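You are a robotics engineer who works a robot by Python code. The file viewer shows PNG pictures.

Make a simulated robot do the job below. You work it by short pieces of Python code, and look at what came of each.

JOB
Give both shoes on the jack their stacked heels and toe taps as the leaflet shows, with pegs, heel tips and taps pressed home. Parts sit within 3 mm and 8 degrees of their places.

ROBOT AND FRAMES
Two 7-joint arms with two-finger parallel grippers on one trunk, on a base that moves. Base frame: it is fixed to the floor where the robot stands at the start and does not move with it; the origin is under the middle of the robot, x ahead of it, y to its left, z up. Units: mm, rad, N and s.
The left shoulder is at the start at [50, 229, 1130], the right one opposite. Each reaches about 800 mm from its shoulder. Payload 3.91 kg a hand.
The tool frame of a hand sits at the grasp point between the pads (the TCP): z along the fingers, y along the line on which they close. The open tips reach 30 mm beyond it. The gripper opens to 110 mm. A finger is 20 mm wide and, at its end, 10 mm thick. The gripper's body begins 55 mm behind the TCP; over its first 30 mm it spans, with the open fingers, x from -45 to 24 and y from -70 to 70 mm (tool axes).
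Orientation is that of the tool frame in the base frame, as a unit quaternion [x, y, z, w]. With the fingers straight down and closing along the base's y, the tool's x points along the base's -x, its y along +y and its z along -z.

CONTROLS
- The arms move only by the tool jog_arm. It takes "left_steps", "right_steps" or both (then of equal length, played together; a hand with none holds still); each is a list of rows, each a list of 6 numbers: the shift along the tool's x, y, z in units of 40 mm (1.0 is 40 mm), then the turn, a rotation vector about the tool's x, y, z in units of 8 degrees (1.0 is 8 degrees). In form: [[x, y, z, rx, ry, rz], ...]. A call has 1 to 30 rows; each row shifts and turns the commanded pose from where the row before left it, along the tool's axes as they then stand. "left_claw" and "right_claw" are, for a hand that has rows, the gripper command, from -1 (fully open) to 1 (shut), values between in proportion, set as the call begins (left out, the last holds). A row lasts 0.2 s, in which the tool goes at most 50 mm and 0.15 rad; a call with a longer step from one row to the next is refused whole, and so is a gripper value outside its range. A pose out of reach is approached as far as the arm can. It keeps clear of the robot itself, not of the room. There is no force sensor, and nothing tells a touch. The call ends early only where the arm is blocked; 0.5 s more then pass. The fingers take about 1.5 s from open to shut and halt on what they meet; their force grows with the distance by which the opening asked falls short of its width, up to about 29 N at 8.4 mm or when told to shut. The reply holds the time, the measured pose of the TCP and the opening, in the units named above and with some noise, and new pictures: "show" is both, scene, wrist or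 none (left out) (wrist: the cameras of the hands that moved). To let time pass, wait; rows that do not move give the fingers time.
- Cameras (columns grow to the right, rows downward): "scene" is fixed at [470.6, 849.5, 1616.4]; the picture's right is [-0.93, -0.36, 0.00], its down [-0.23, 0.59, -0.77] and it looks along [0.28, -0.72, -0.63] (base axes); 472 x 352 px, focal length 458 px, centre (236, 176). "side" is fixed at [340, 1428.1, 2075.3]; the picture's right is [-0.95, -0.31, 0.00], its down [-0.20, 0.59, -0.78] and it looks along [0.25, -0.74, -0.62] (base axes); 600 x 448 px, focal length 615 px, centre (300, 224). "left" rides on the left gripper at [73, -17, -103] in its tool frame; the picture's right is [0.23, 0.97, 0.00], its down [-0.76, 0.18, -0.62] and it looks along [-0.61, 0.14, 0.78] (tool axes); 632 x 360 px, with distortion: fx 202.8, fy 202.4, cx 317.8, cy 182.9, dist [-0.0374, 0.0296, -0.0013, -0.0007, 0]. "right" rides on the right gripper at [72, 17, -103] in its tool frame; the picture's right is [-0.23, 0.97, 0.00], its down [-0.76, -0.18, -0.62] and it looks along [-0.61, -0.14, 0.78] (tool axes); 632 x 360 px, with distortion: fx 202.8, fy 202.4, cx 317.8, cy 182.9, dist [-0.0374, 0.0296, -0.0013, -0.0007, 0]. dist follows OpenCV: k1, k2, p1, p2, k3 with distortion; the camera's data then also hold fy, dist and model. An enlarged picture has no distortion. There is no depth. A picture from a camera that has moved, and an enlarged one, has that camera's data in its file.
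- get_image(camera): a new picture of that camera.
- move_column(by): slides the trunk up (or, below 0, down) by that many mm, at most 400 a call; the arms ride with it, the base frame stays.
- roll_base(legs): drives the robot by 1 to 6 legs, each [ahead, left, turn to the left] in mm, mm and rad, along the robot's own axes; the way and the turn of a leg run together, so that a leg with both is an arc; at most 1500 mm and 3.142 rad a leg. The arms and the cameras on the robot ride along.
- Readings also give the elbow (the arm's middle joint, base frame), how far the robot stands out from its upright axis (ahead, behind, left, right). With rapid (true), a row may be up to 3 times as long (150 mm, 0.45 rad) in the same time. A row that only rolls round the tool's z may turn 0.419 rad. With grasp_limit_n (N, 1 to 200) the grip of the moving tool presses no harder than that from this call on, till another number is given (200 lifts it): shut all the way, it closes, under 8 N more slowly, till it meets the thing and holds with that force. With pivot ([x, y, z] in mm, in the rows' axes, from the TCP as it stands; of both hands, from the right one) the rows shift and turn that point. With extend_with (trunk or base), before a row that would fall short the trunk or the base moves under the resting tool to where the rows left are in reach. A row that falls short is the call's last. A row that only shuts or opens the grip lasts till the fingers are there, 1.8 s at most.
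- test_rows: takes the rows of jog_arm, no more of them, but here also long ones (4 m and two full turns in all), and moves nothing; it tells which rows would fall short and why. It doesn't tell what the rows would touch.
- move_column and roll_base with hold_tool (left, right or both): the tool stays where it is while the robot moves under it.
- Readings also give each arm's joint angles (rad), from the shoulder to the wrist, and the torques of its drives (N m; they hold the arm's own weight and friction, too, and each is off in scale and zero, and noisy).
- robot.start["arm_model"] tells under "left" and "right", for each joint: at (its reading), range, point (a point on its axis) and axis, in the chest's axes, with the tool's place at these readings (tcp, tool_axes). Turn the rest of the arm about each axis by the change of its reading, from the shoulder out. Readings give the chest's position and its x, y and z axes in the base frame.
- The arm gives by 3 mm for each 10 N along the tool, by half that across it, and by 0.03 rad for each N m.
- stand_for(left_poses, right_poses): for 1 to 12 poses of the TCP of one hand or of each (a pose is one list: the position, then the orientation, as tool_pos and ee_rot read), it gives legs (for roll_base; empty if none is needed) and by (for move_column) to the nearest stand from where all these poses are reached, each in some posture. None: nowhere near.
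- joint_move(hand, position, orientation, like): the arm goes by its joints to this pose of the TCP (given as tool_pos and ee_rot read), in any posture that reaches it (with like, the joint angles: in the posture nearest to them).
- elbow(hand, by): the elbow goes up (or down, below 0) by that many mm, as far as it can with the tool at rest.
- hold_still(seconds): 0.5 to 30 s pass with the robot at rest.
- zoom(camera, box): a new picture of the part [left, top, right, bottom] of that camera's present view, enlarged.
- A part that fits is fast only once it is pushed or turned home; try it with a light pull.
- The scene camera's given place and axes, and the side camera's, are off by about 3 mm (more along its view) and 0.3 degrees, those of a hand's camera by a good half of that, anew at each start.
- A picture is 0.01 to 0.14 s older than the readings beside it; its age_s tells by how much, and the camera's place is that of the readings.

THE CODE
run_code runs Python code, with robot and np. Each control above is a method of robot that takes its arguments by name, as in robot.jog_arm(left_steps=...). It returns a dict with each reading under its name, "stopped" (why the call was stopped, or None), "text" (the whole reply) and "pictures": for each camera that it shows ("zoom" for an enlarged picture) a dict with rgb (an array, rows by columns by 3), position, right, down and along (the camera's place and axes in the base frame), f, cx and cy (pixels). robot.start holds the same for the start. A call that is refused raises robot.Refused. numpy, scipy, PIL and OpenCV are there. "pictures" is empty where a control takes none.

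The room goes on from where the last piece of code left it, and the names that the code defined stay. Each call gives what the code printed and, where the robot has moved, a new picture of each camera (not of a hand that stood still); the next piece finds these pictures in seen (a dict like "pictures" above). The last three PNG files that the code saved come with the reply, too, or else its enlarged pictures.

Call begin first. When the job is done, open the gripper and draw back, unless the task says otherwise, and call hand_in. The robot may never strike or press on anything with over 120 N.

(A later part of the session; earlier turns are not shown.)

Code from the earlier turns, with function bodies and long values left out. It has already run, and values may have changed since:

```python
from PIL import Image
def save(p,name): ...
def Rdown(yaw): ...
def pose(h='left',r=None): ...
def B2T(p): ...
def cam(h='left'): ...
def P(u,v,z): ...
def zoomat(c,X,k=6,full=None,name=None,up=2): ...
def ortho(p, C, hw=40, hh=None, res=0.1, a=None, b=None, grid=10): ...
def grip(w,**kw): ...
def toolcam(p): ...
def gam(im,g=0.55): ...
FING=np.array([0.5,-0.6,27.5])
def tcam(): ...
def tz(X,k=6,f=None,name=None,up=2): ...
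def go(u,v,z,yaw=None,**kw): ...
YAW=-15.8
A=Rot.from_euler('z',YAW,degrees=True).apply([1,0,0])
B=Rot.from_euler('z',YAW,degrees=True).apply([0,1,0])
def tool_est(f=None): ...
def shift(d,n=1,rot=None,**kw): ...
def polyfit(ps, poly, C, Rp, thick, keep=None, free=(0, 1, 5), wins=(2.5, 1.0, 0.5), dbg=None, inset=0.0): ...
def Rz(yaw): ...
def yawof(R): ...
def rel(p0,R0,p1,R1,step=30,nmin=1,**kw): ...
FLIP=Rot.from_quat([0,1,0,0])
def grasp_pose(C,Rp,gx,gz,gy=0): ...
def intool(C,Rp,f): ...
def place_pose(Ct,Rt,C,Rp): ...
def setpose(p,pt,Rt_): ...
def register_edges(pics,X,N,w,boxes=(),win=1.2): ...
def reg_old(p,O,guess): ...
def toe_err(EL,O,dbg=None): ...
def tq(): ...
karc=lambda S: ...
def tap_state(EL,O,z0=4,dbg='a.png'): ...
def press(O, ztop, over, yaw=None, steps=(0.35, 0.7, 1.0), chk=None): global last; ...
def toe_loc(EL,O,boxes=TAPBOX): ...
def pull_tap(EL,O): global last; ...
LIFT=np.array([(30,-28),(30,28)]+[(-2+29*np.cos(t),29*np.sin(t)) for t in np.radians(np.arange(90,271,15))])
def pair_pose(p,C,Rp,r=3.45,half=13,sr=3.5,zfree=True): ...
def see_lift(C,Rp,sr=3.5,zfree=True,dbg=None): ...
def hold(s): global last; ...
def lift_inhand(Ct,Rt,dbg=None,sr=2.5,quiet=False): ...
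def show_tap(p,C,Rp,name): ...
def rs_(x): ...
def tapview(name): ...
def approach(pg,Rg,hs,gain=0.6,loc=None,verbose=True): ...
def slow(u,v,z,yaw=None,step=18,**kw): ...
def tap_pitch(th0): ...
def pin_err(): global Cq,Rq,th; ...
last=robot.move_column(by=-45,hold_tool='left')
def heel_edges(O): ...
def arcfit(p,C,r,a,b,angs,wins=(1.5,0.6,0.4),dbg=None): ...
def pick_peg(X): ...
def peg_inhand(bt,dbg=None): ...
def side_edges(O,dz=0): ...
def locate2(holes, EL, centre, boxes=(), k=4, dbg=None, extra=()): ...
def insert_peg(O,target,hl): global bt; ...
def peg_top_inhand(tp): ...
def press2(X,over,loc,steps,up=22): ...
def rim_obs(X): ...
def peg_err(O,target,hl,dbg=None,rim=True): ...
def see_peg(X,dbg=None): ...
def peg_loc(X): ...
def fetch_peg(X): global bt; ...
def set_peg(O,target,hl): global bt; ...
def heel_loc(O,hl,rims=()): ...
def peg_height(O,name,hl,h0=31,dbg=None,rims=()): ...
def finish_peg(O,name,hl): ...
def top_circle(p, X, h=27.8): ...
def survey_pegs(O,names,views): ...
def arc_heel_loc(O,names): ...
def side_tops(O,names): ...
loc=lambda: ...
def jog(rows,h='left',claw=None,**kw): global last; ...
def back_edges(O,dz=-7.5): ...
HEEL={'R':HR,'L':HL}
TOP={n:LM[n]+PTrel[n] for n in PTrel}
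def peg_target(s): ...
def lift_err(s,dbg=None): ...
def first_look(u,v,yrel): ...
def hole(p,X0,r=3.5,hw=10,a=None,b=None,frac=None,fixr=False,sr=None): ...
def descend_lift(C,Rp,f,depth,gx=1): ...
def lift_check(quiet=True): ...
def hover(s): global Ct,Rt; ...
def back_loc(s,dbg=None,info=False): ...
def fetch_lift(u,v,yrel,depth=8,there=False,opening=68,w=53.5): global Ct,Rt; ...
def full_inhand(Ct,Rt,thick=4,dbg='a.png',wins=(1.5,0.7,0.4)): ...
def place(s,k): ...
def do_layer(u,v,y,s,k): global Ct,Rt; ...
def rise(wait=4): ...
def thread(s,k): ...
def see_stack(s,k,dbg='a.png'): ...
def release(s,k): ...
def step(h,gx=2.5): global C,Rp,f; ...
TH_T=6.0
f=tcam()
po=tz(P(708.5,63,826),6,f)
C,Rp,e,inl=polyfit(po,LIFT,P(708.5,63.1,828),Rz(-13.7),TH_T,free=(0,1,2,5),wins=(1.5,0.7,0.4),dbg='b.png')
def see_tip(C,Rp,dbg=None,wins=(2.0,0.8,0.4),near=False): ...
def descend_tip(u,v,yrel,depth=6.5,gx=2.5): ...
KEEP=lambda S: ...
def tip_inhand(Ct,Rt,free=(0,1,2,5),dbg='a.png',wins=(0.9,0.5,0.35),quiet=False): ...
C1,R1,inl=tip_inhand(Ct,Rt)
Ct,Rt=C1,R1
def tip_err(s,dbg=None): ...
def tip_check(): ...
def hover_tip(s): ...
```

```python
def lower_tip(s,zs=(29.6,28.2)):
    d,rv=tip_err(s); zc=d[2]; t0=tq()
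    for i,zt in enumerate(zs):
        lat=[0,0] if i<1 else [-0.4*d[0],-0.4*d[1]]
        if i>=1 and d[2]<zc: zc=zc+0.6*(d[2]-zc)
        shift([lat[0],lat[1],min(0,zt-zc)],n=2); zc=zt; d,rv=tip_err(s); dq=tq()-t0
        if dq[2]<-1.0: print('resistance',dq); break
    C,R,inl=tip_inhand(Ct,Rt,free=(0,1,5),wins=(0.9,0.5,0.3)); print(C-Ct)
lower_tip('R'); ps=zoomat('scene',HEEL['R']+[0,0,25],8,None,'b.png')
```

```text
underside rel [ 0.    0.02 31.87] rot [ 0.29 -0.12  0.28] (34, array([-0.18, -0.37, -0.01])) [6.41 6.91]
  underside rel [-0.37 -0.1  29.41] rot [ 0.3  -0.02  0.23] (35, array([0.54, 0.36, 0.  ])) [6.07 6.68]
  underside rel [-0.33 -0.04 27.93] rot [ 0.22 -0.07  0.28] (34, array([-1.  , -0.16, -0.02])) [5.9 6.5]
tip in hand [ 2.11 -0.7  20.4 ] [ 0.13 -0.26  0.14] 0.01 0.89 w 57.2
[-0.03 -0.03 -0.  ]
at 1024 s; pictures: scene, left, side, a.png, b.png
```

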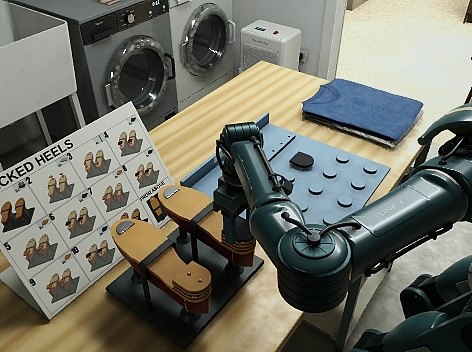

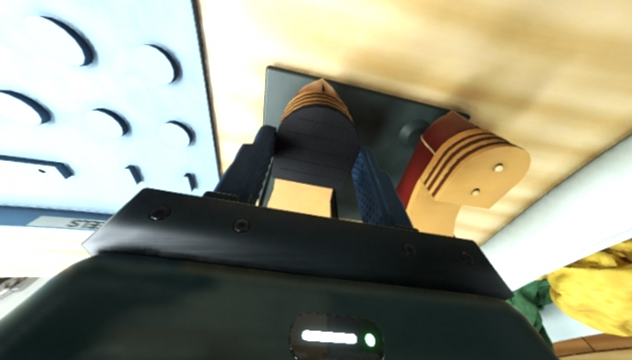

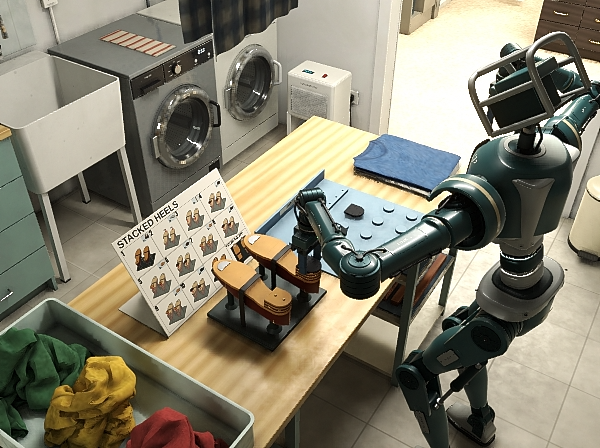

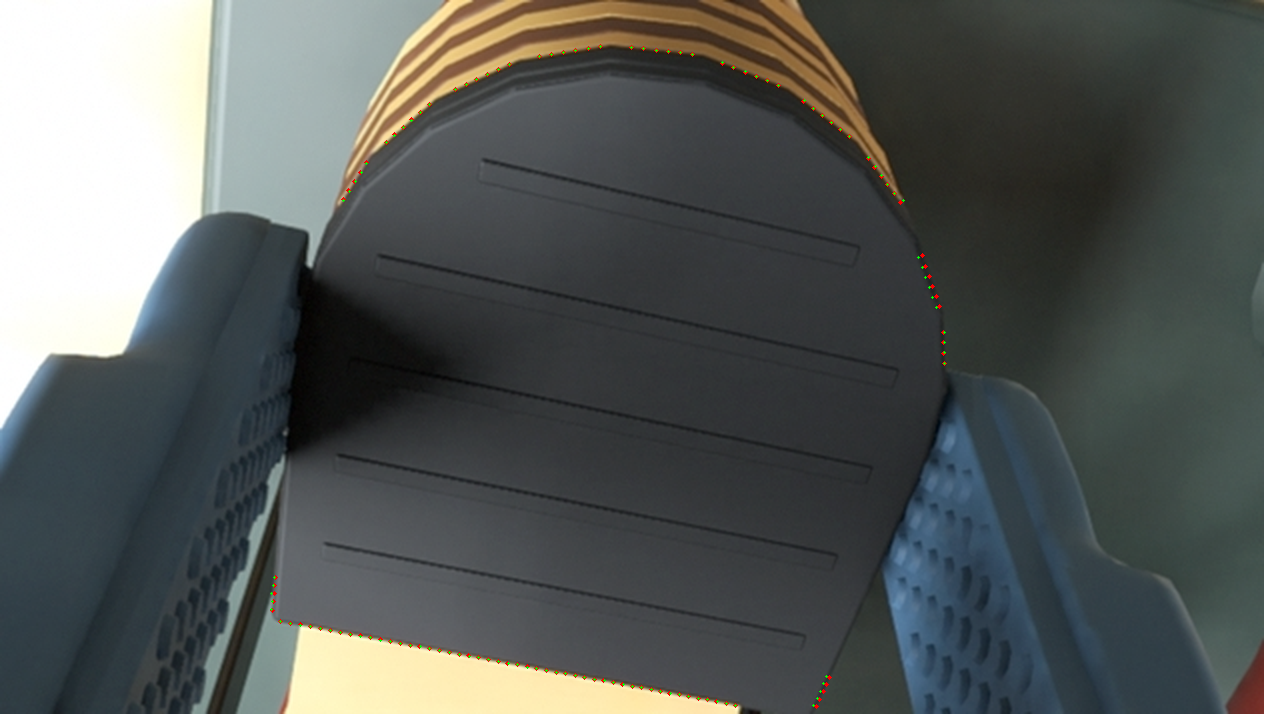

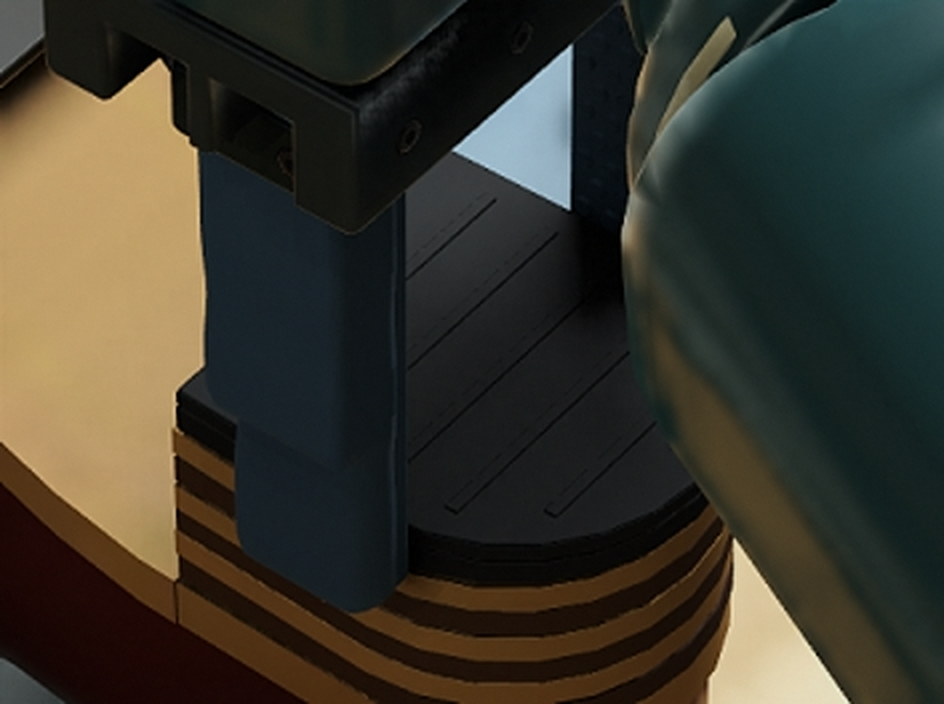

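```python
def side_view(s,name,k=12):
    ps=zoomat('scene',HEEL[s]+[0,0,18],k,None); save(gam(np.array(Image.fromarray(ps['rgb']).resize((1416,1056),Image.LANCZOS)),0.55),name); return ps
def see_top(s,dbg='a.png'):
    O=HEEL[s]; p,R,info=back_loc(s,None,True); pic=setpose(tz(O+[0,0,33]-4*A,3.8),p,R); M,Rm=peg_target(s)
    C,Rp,e,inl=polyfit(pic,LIFT,M+[0,0,33.3],Rm,TH_T,free=(0,1,2,5),wins=(0.9,0.5,0.3),dbg=dbg)
    d=C-O; print('tip top rel',np.array([d@A,d@B,d[2]]),'yaw %.2f'%(yawof(Rp)-YAW),'%.2f'%inl,info); return d
grip(66); shift([0,0,18],n=3); u,v,_=B2T(HEEL['R']); go(u+8,v,1002,claw=1-2*90/110); see_top('R')
go(u+10,v-130,1015,claw=1); sv0=side_view('R','b.png',9)
```

```text
tip top rel [-0.48  0.02 32.05] yaw -0.93 0.97 (32, array([0.17, 0.3 , 0.  ]))
at 1027 s; pictures: scene, left, side, a.png, b.png
```

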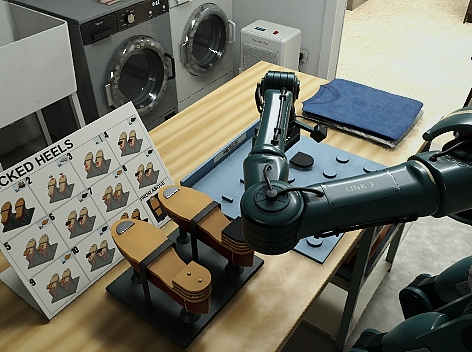

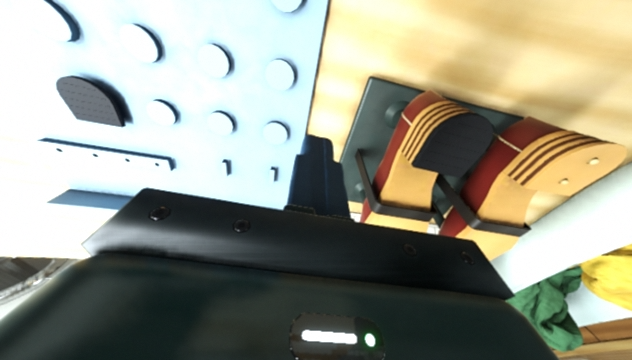

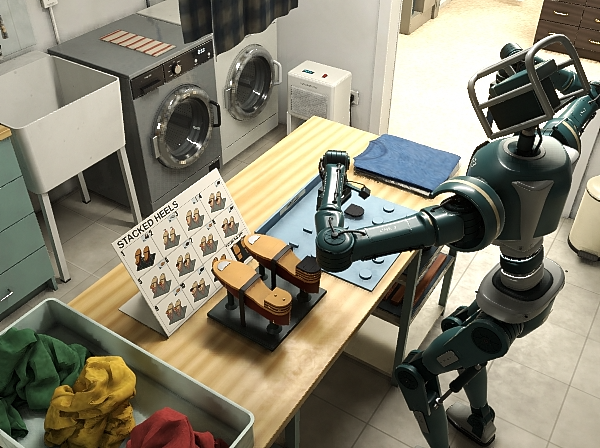

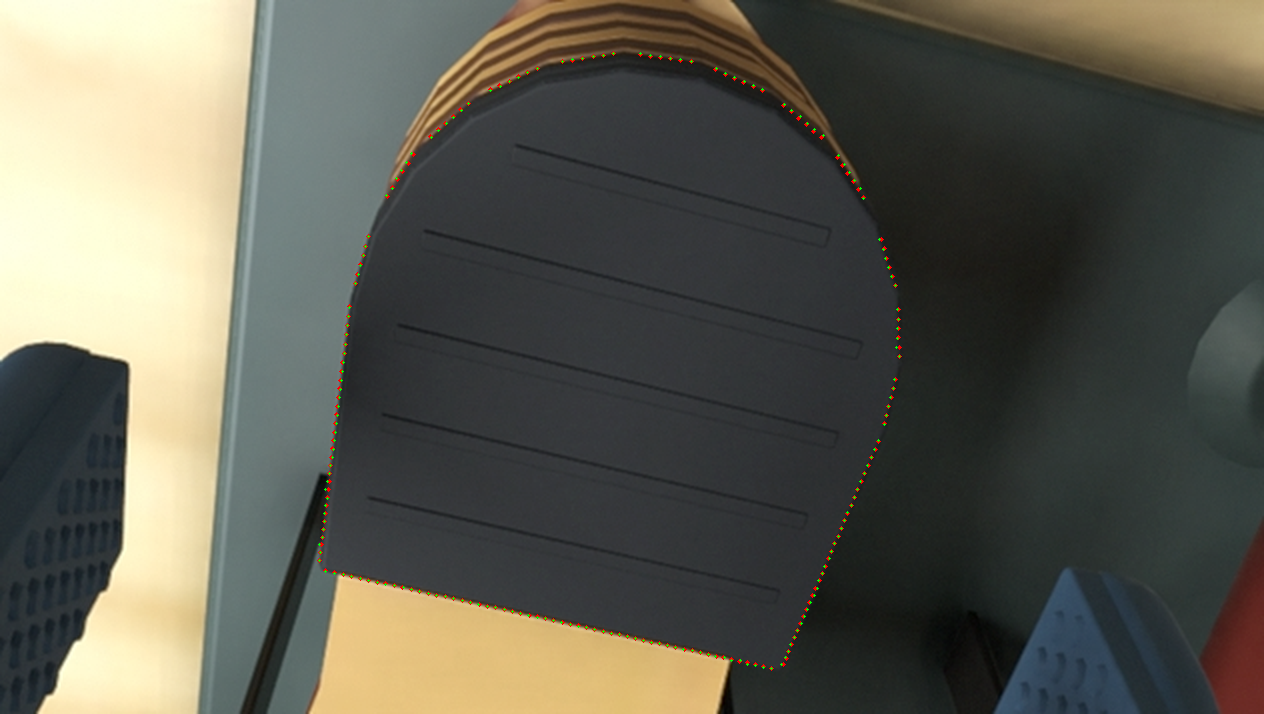

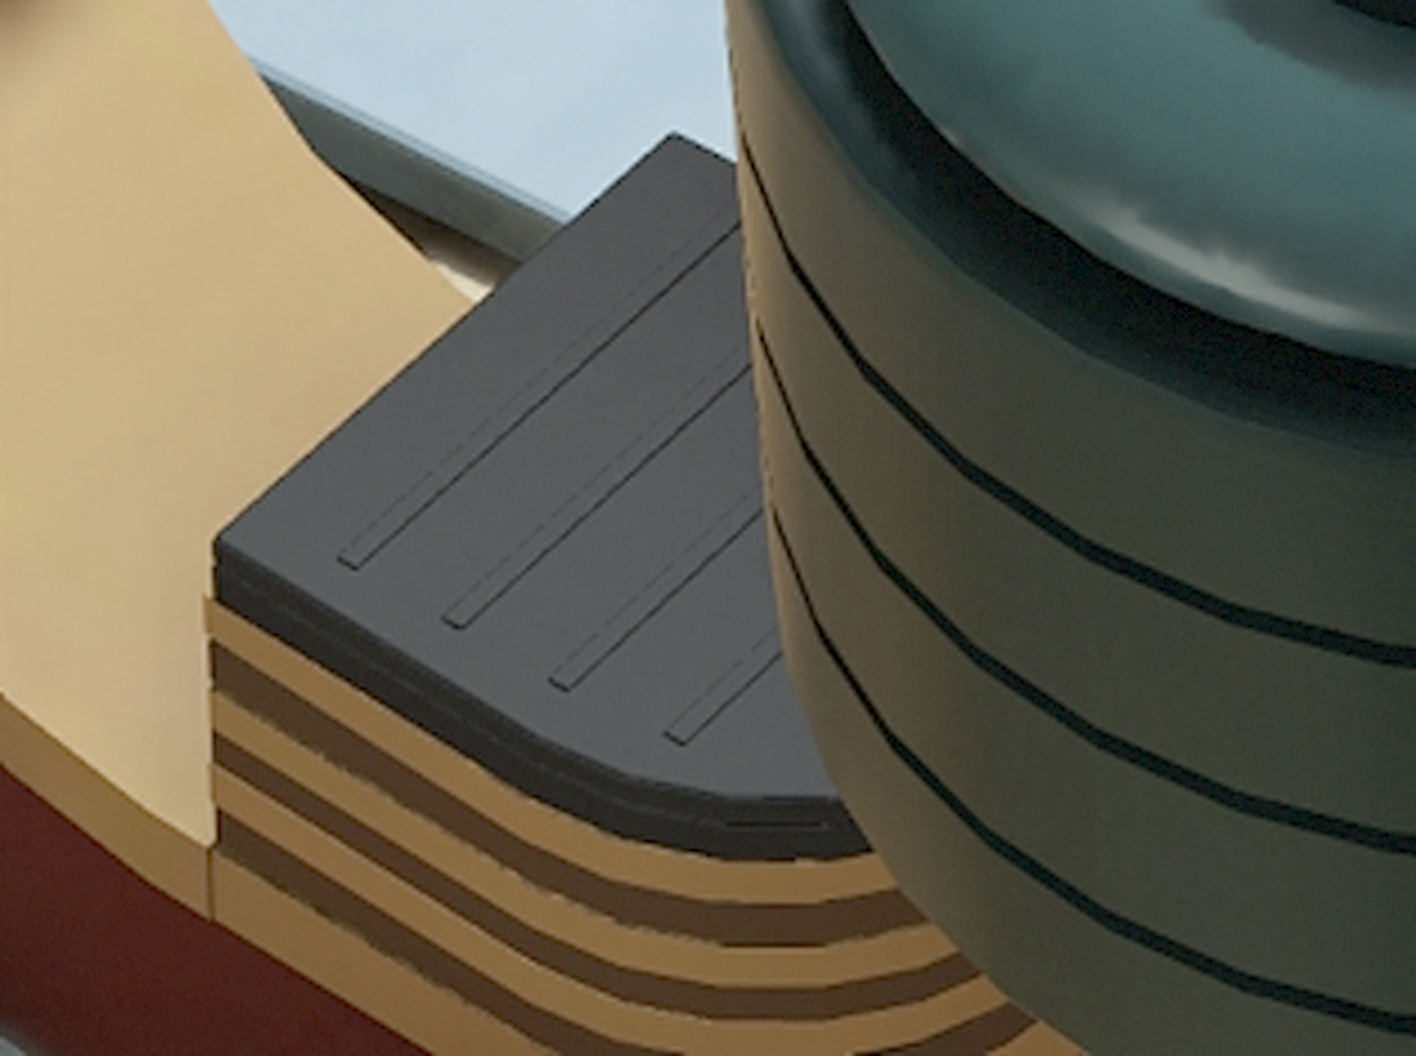

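```python
M,Rm=peg_target('R'); u,v,_=B2T(M); go(u,v,1012,claw=1); go(u,v,995)
zf=press2(M+[0,0,33.4],18,lambda:back_loc('R'),[2,6,10,14,18]); print(zf-HEEL['R'][2])
go(u+8,v,1002,claw=1-2*70/110); see_top('R')
```

```text
start [ 0.3  -0.14  1.58]
cmd -2.0 tip rel [1.29 0.21 1.27] dq [-1.87 -0.02 -1.65] w 0.1
cmd -6.0 tip rel [1.26 0.15 0.59] dq [-4.9 -0.3 -4.2] w 0.1
cmd -10.0 tip rel [1.1  0.1  0.93] dq [-6.78 -1.15 -5.87] w 0.1
cmd -14.0 tip rel [1.15 0.12 0.61] dq [-9.05 -2.43 -8.06] w 0.1
cmd -18.0 tip rel [1.08 0.12 0.57] dq [-11.47  -3.29 -10.22] w 0.1
held at z 954.87
34.01622801298936
tip top rel [ 0.58 -0.01 33.2 ] yaw -0.91 0.96 (33, array([-0.05, -0.84,  0.  ]))
at 1038 s; pictures: scene, left, side, a.png
```

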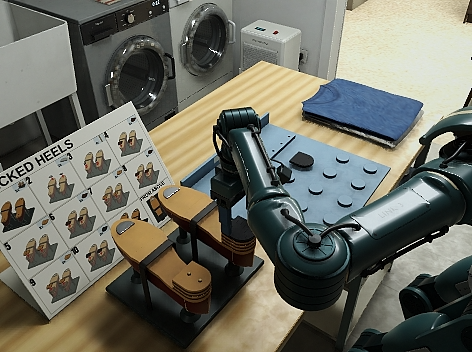

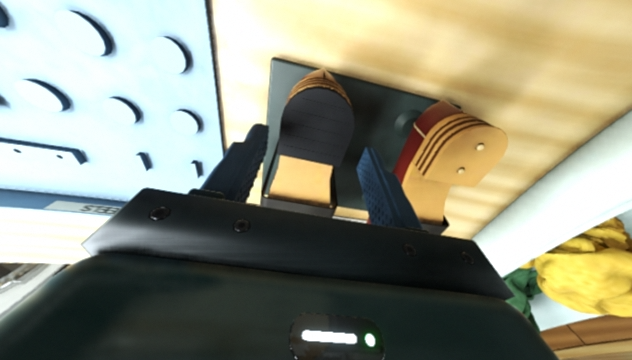

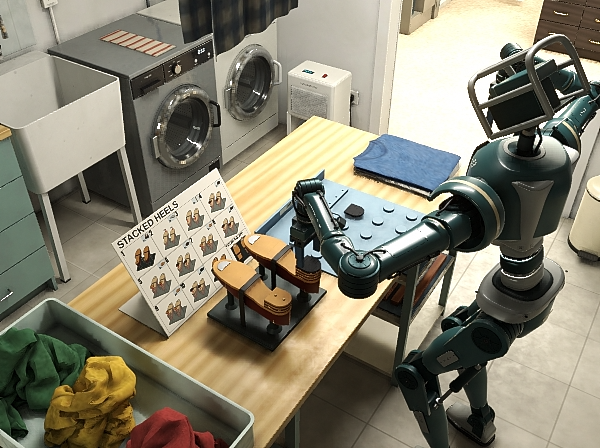

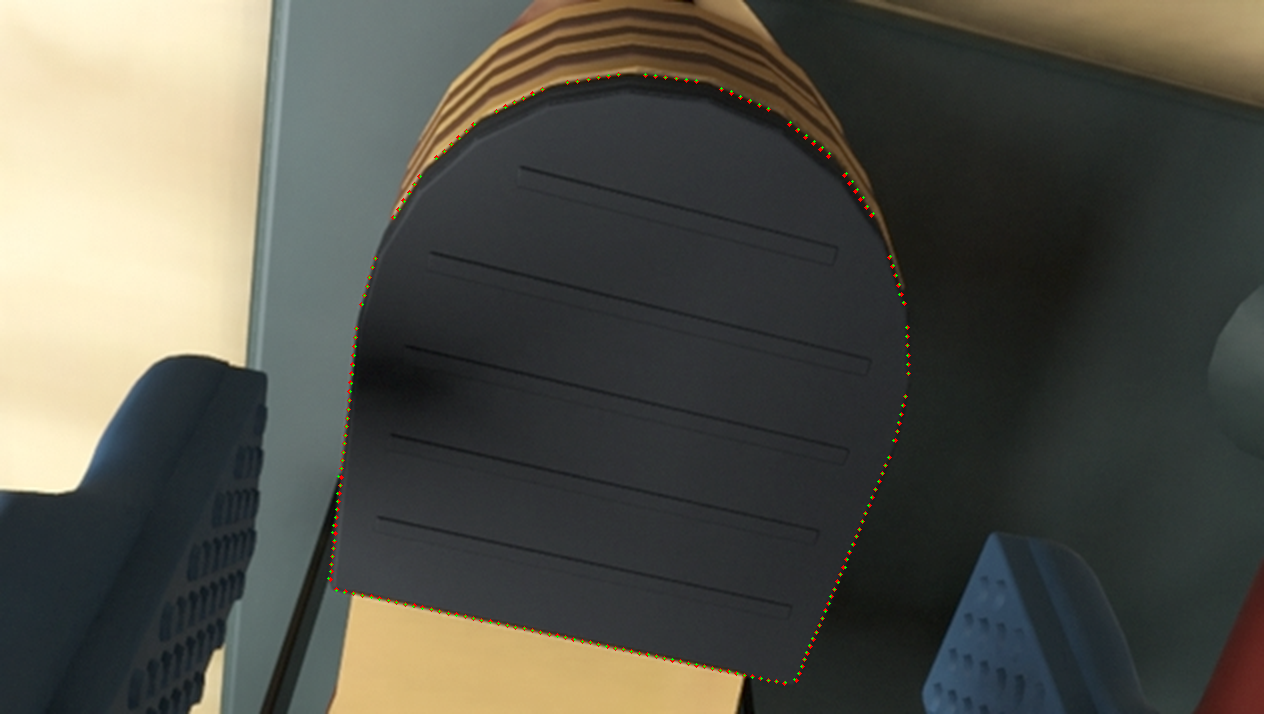

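```python
def pull_tip(s,d0,force=4):
    O=HEEL[s]; C=O+np.r_[d0[:2],33.2]; Rp=peg_target(s)[1]; pg,Rg=grasp_pose(C,Rp,2.5,-3.6)
    approach(pg,Rg,[10,4,0],loc=lambda:back_loc(s))
    side_view(s,'b.png',9)
    grip(62); grip(0,grasp_limit_n=force); hold(0.6); t0=tq(); print('w',last['left_grip_width'])
    for dz in (1.5,1.5,1.5):
        shift([0,0,dz],n=2); p,R=back_loc(s); print('tool up',np.round(B2T(p-pg),2),'w',last['left_grip_width'],(tq()-t0)[[0,2]])
        if last['left_grip_width']<55: break
        if dz and (p-pg)[2]>2.2: break
    side_view(s,'c.png',9)
    return pg,Rg
pg,Rg=pull_tip('R',0.58*A)
```

```text
h 10 [-0.49  0.81  8.89] [6.16 6.61]
h 4 [-1.    0.43  2.66] [6.29 6.86]
h 0 [-0.04 -0.56 -0.29] [6.39 6.82]
w 57.7
tool up [-0.18  0.06 -0.36] w 57.7 [1.77 1.47]
tool up [0.12 0.21 4.38] w 57.6 [-0.01 -0.29]
at 1045 s; pictures: scene, left, side, b.png, c.png
```

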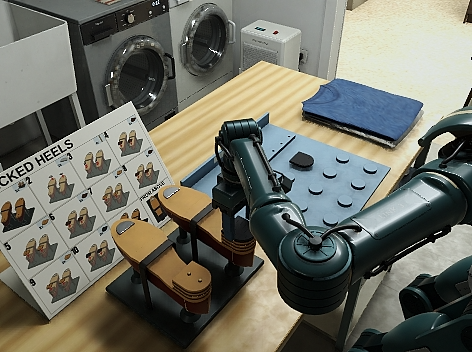

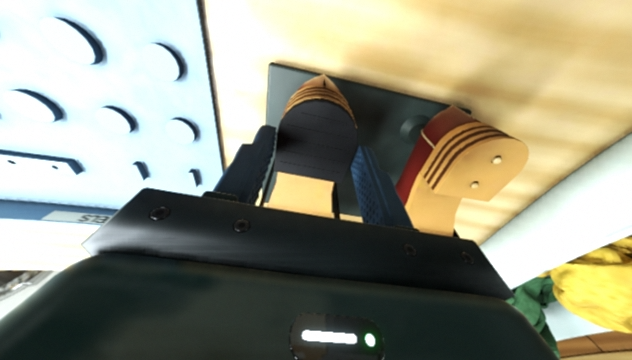

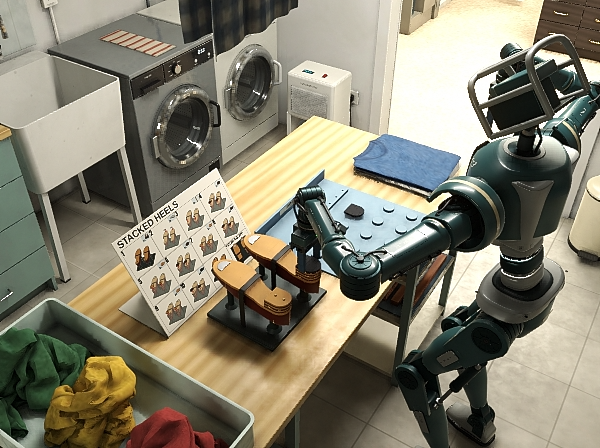

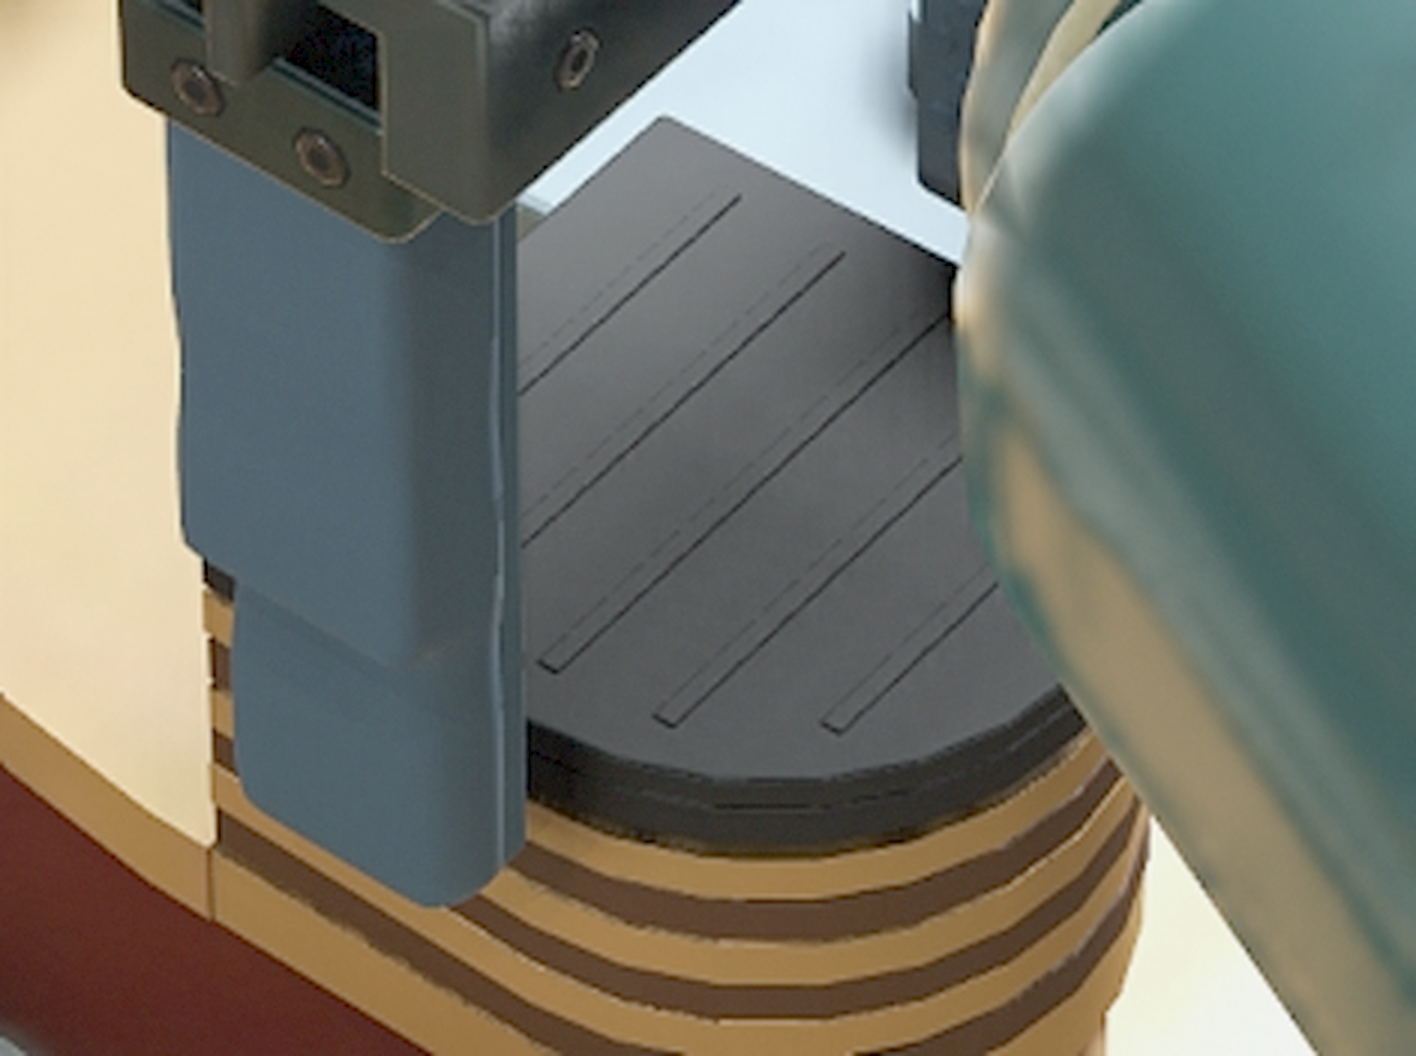

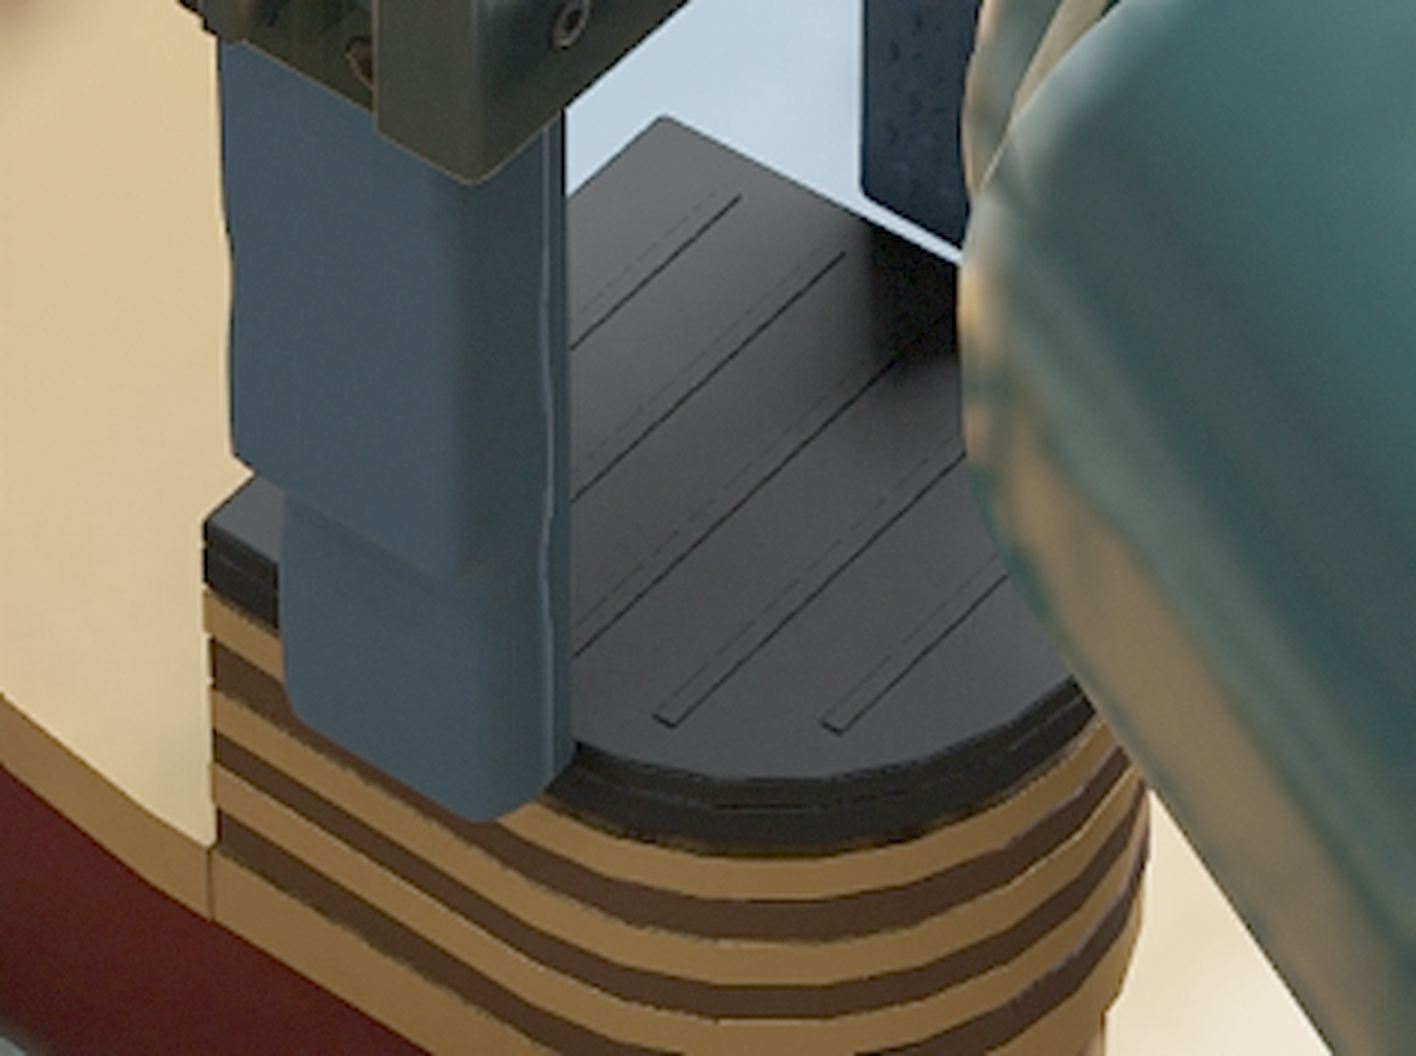

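```python
grip(70,grasp_limit_n=200); shift([0,0,16],n=3); u,v,_=B2T(HEEL['R']); go(u+8,v,1002); see_top('R',None); go(u+8,v,1018)
go(711,-21,1010,-14,claw=1-2*68/110); go(711,-21,885,-14); sv=side_view('R','b.png',9)
Ct,Rt=descend_tip(709,-21,1,depth=6.0); print(Ct)
```

```text
tip top rel [ 0.63 -0.06 32.7 ] yaw -1.08 0.95 (32, array([-0.3 , -0.83, -0.02]))
tip at [711.13 -20.59 827.82] yaw 1.3 0.9312169312169312
10 [-0.37 -0.86 -0.7 ] [710.47 -19.51 827.57] 0.92
3 [ 0.37 -0.37 -0.5 ] [710.2  -19.95 827.06] 0.88
-6.0 [1.06 0.28 0.34] [711.08 -20.39 827.95] 0.88
[ 1.99 -0.15 21.16]
at 1055 s; pictures: scene, left, side, b.png, a.png
```

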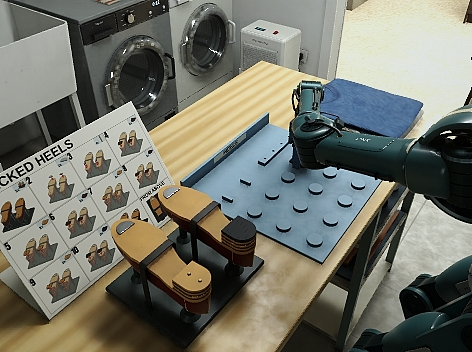

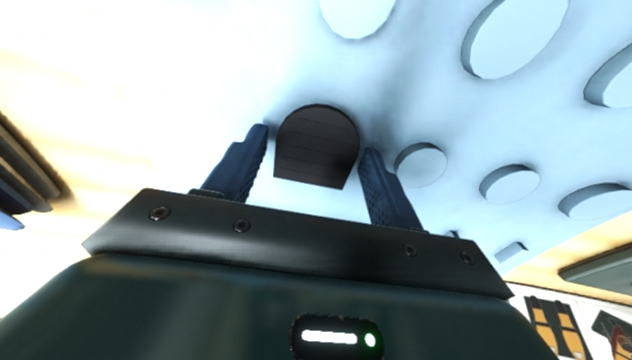

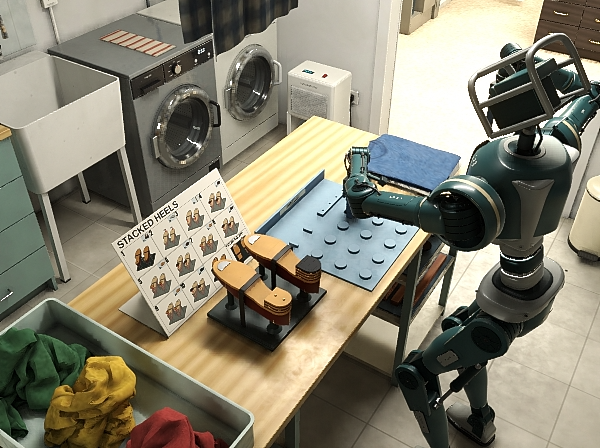

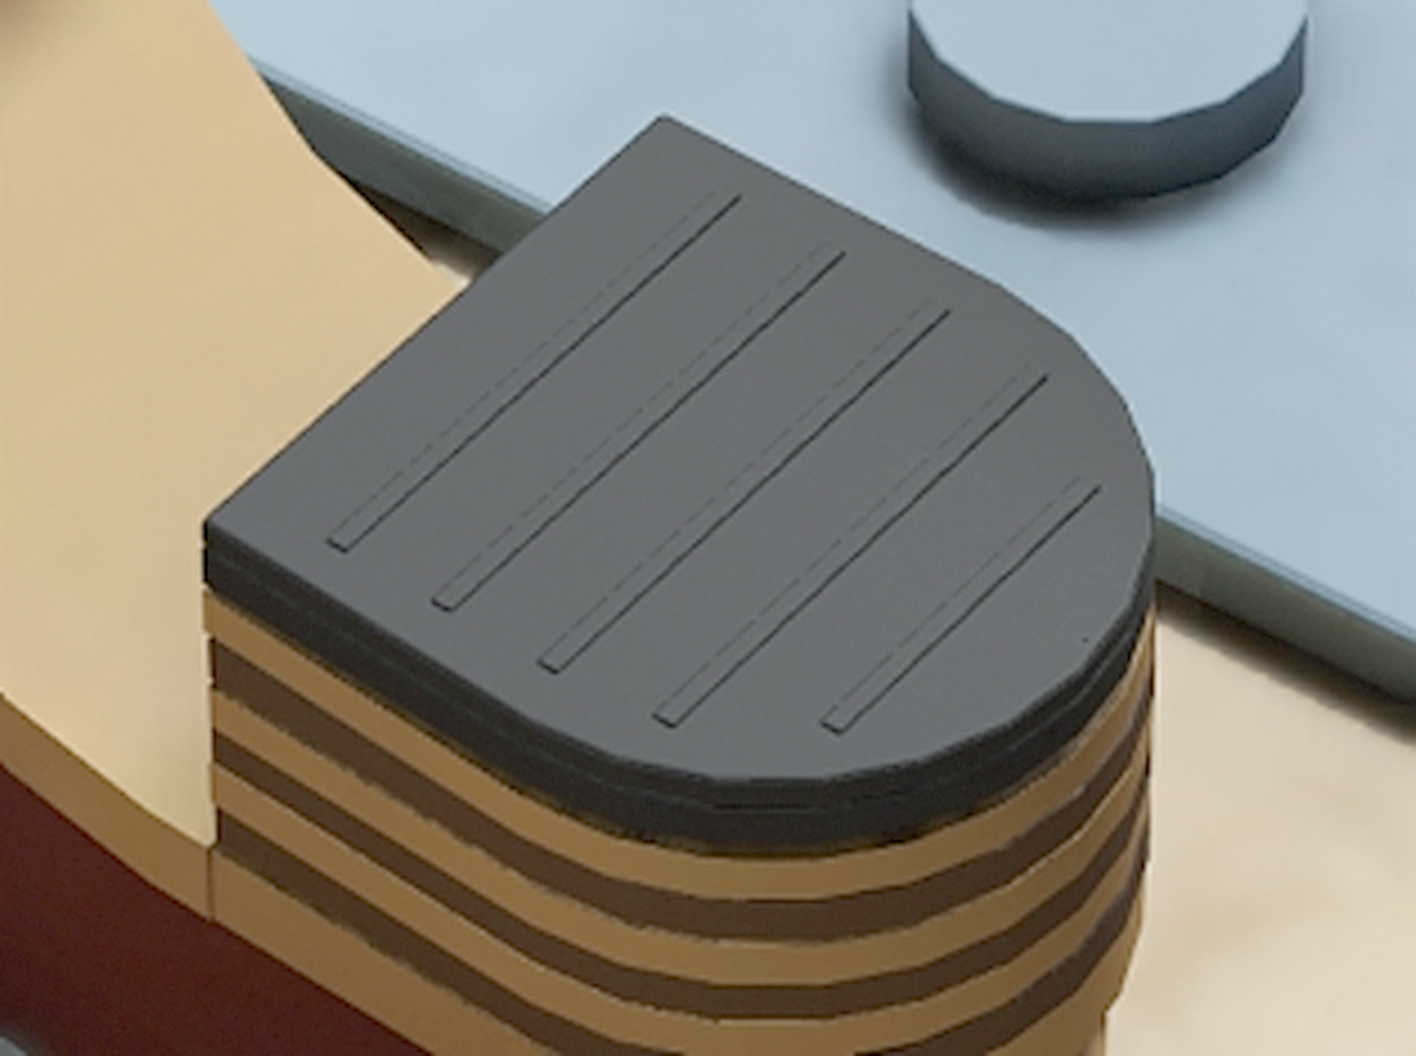

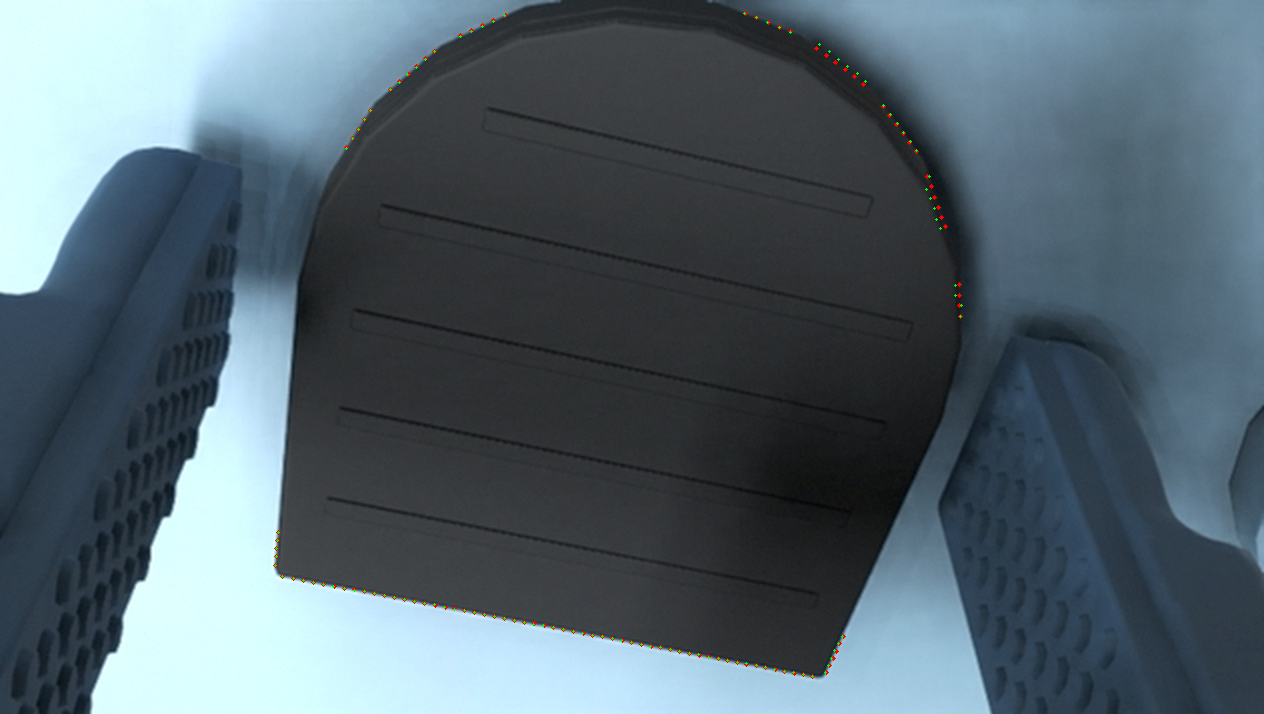

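```python
shift([0,0,30],n=3); go(700,0,1015); u,v,_=B2T(HEEL['L']); go(u,v,1015,claw=1-2*22/110); go(u,v,995)
def pull_peg(n,force=4):
    s=n[0]; R=Rdown(YAW); X=TOP[n].copy(); X[2]=HEEL[s][2]+28.0; pg=X-R.apply(FING); loc=lambda:back_loc(s)
    approach(pg,R,[10,5,5],loc=loc); p,_=loc(); t0=tq(); shift([0,0,-(p-pg)[2]],n=2); p,_=loc(); print('down',B2T(p-pg),(tq()-t0)[[0,2]])
    return pg
pg=pull_peg('Lb'); tz(TOP['Lb'],6,None,'a.png');
```

```text
h 10 [ 0.73 -0.22  7.8 ] [4.   7.01]
h 5 [ 0.3  -0.53  6.16] [4.17 7.06]
h 5 [ 0.76 -0.2   5.59] [4.55 7.28]
down [ 0.74 -0.44 -1.29] [-0.33 -0.21]
at 1065 s; pictures: scene, left, side, a.png
```

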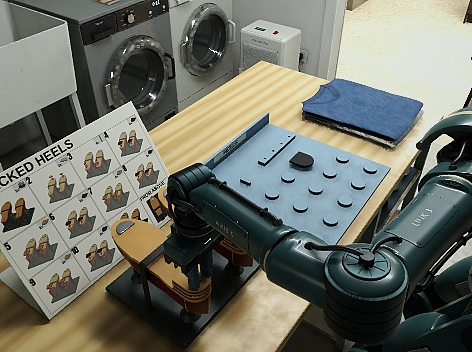

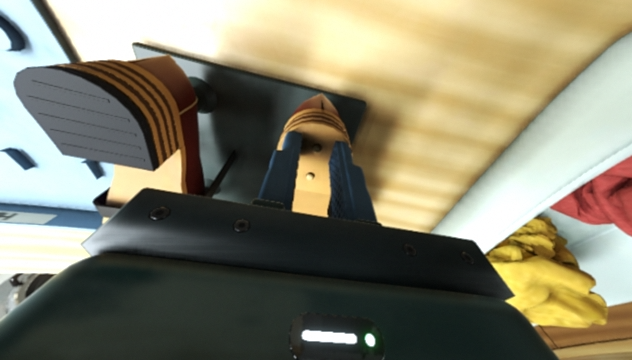

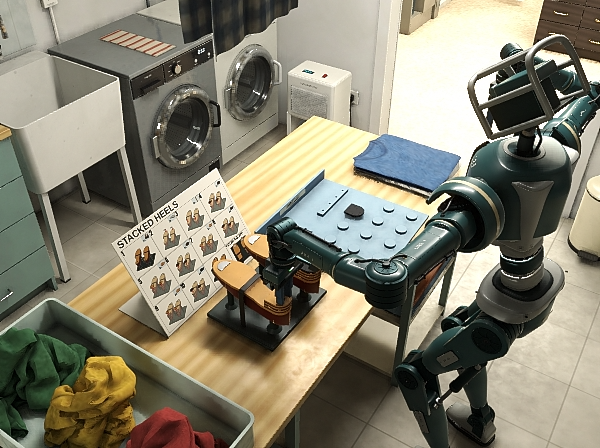

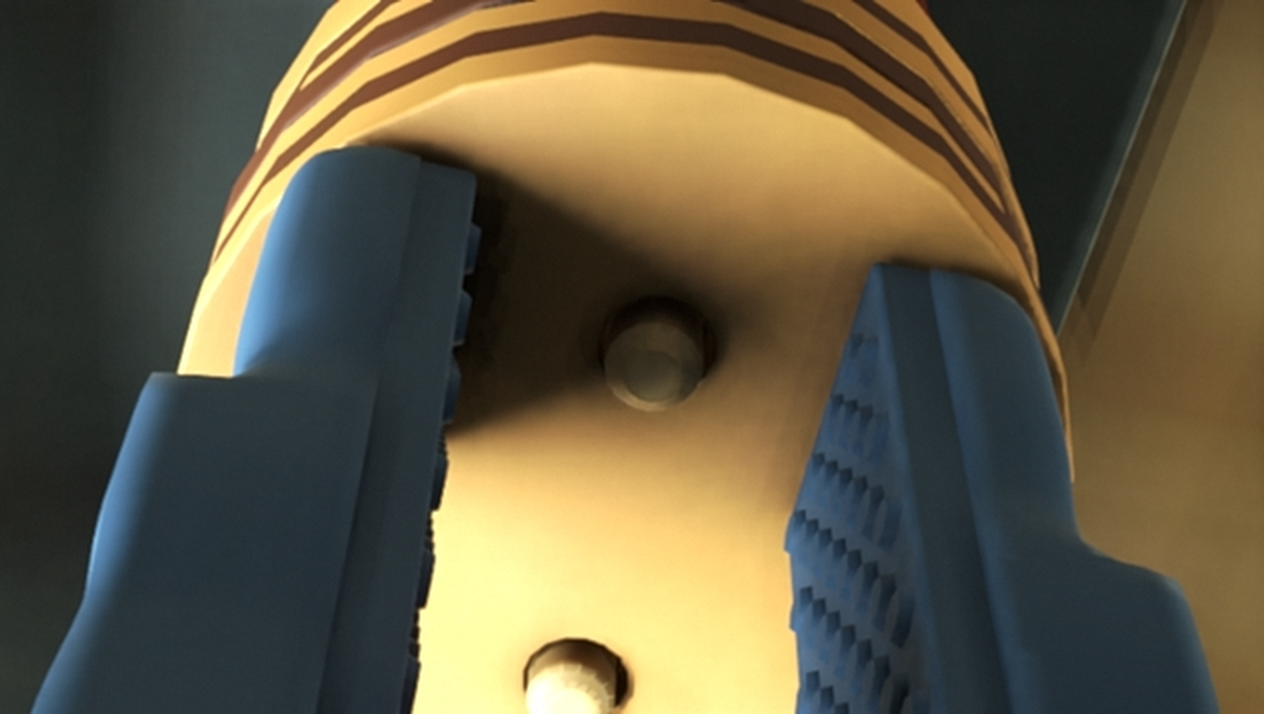

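```python
def tug(n,pg,force=4):
    s=n[0]; grip(0,grasp_limit_n=force); hold(0.8); t0=tq(); w0=last['left_grip_width']; print('w',w0); ims=[]
    def snap():
        p,R=back_loc(s); pic=setpose(tz(TOP[n],6),p,R); ims.append(gam(ortho(pic,TOP[n],9,9,0.04,a=A,b=B,grid=0),0.6)); return p
    snap()
    for dz in (1.2,1.2,1.2,1.2):
        shift([0,0,dz],n=2); p=snap(); print('tool up',np.round(B2T(p-pg),2),'w',last['left_grip_width'],(tq()-t0)[[0,2]])
        if last['left_grip_width']<w0-1.5 or (p-pg)[2]>2.5: break
    grip(22,grasp_limit_n=200); snap(); shift([0,0,12],n=2); return np.hstack(ims)
save(tug('Lb',pg),'a.png')
```

```text
w 5.2
tool up [ 1.09 -1.42  1.45] w 0.0 [-0.94 -0.64]
at 1072 s; pictures: scene, left, side, a.png
```

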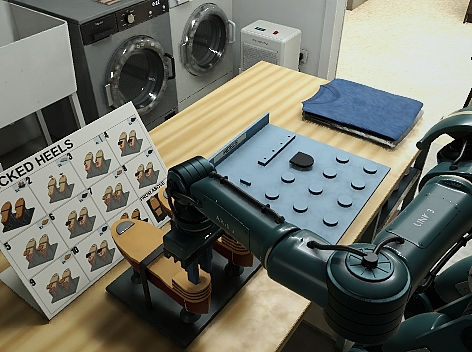

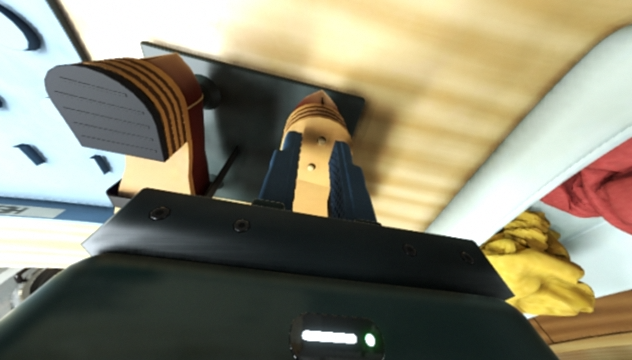

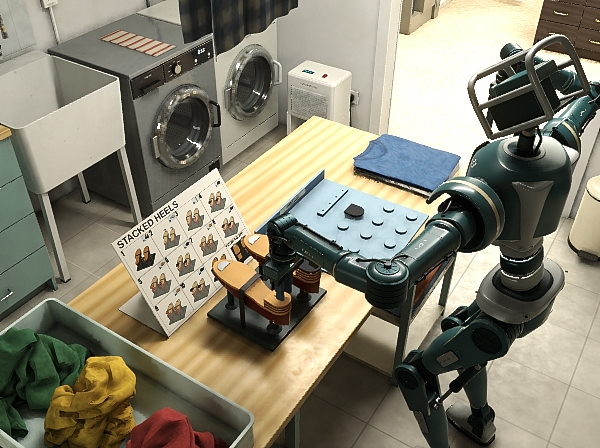

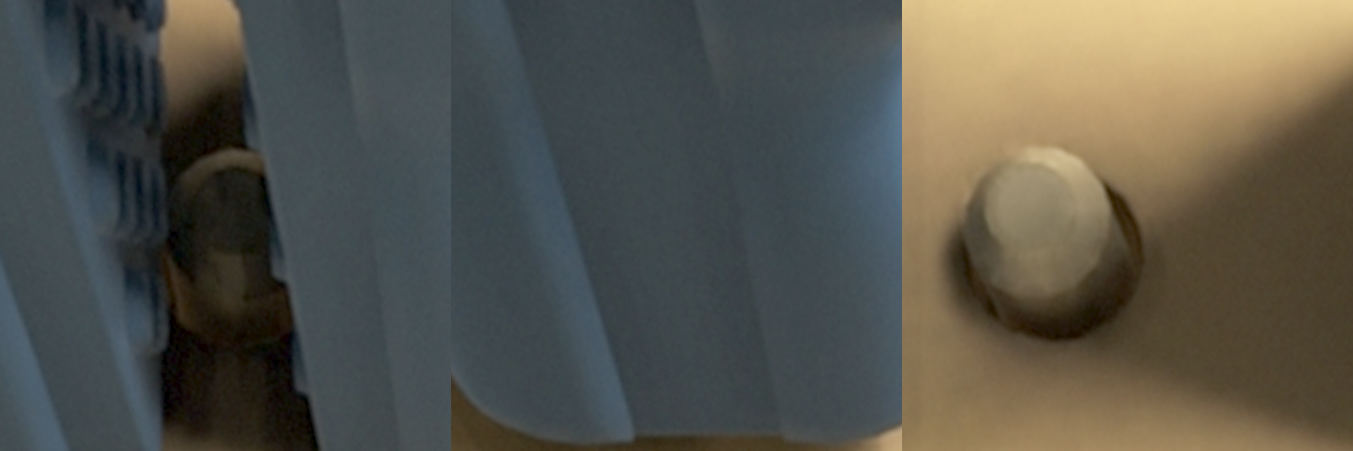

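```python
u,v,_=B2T(HEEL['L']); go(u+8,v,997,claw=1-2*90/110); print(back_loc('L','c.png',True)[2]); see_stack('L',5); go(u+8,v,1015); go(u+60,v-260,1015); sv=side_view('L','b.png',9)
```

```text
(31, array([ 0.29, -0.74, -0.01]))
layer 5 top rel [-1.05  1.08 26.08] yaw -5.09 0.80 (30, array([ 0.29, -0.73, -0.01]))
    Lf [-0.97 -0.41] 0.85
at 1075 s; pictures: scene, left, side, c.png, a.png, b.png
```

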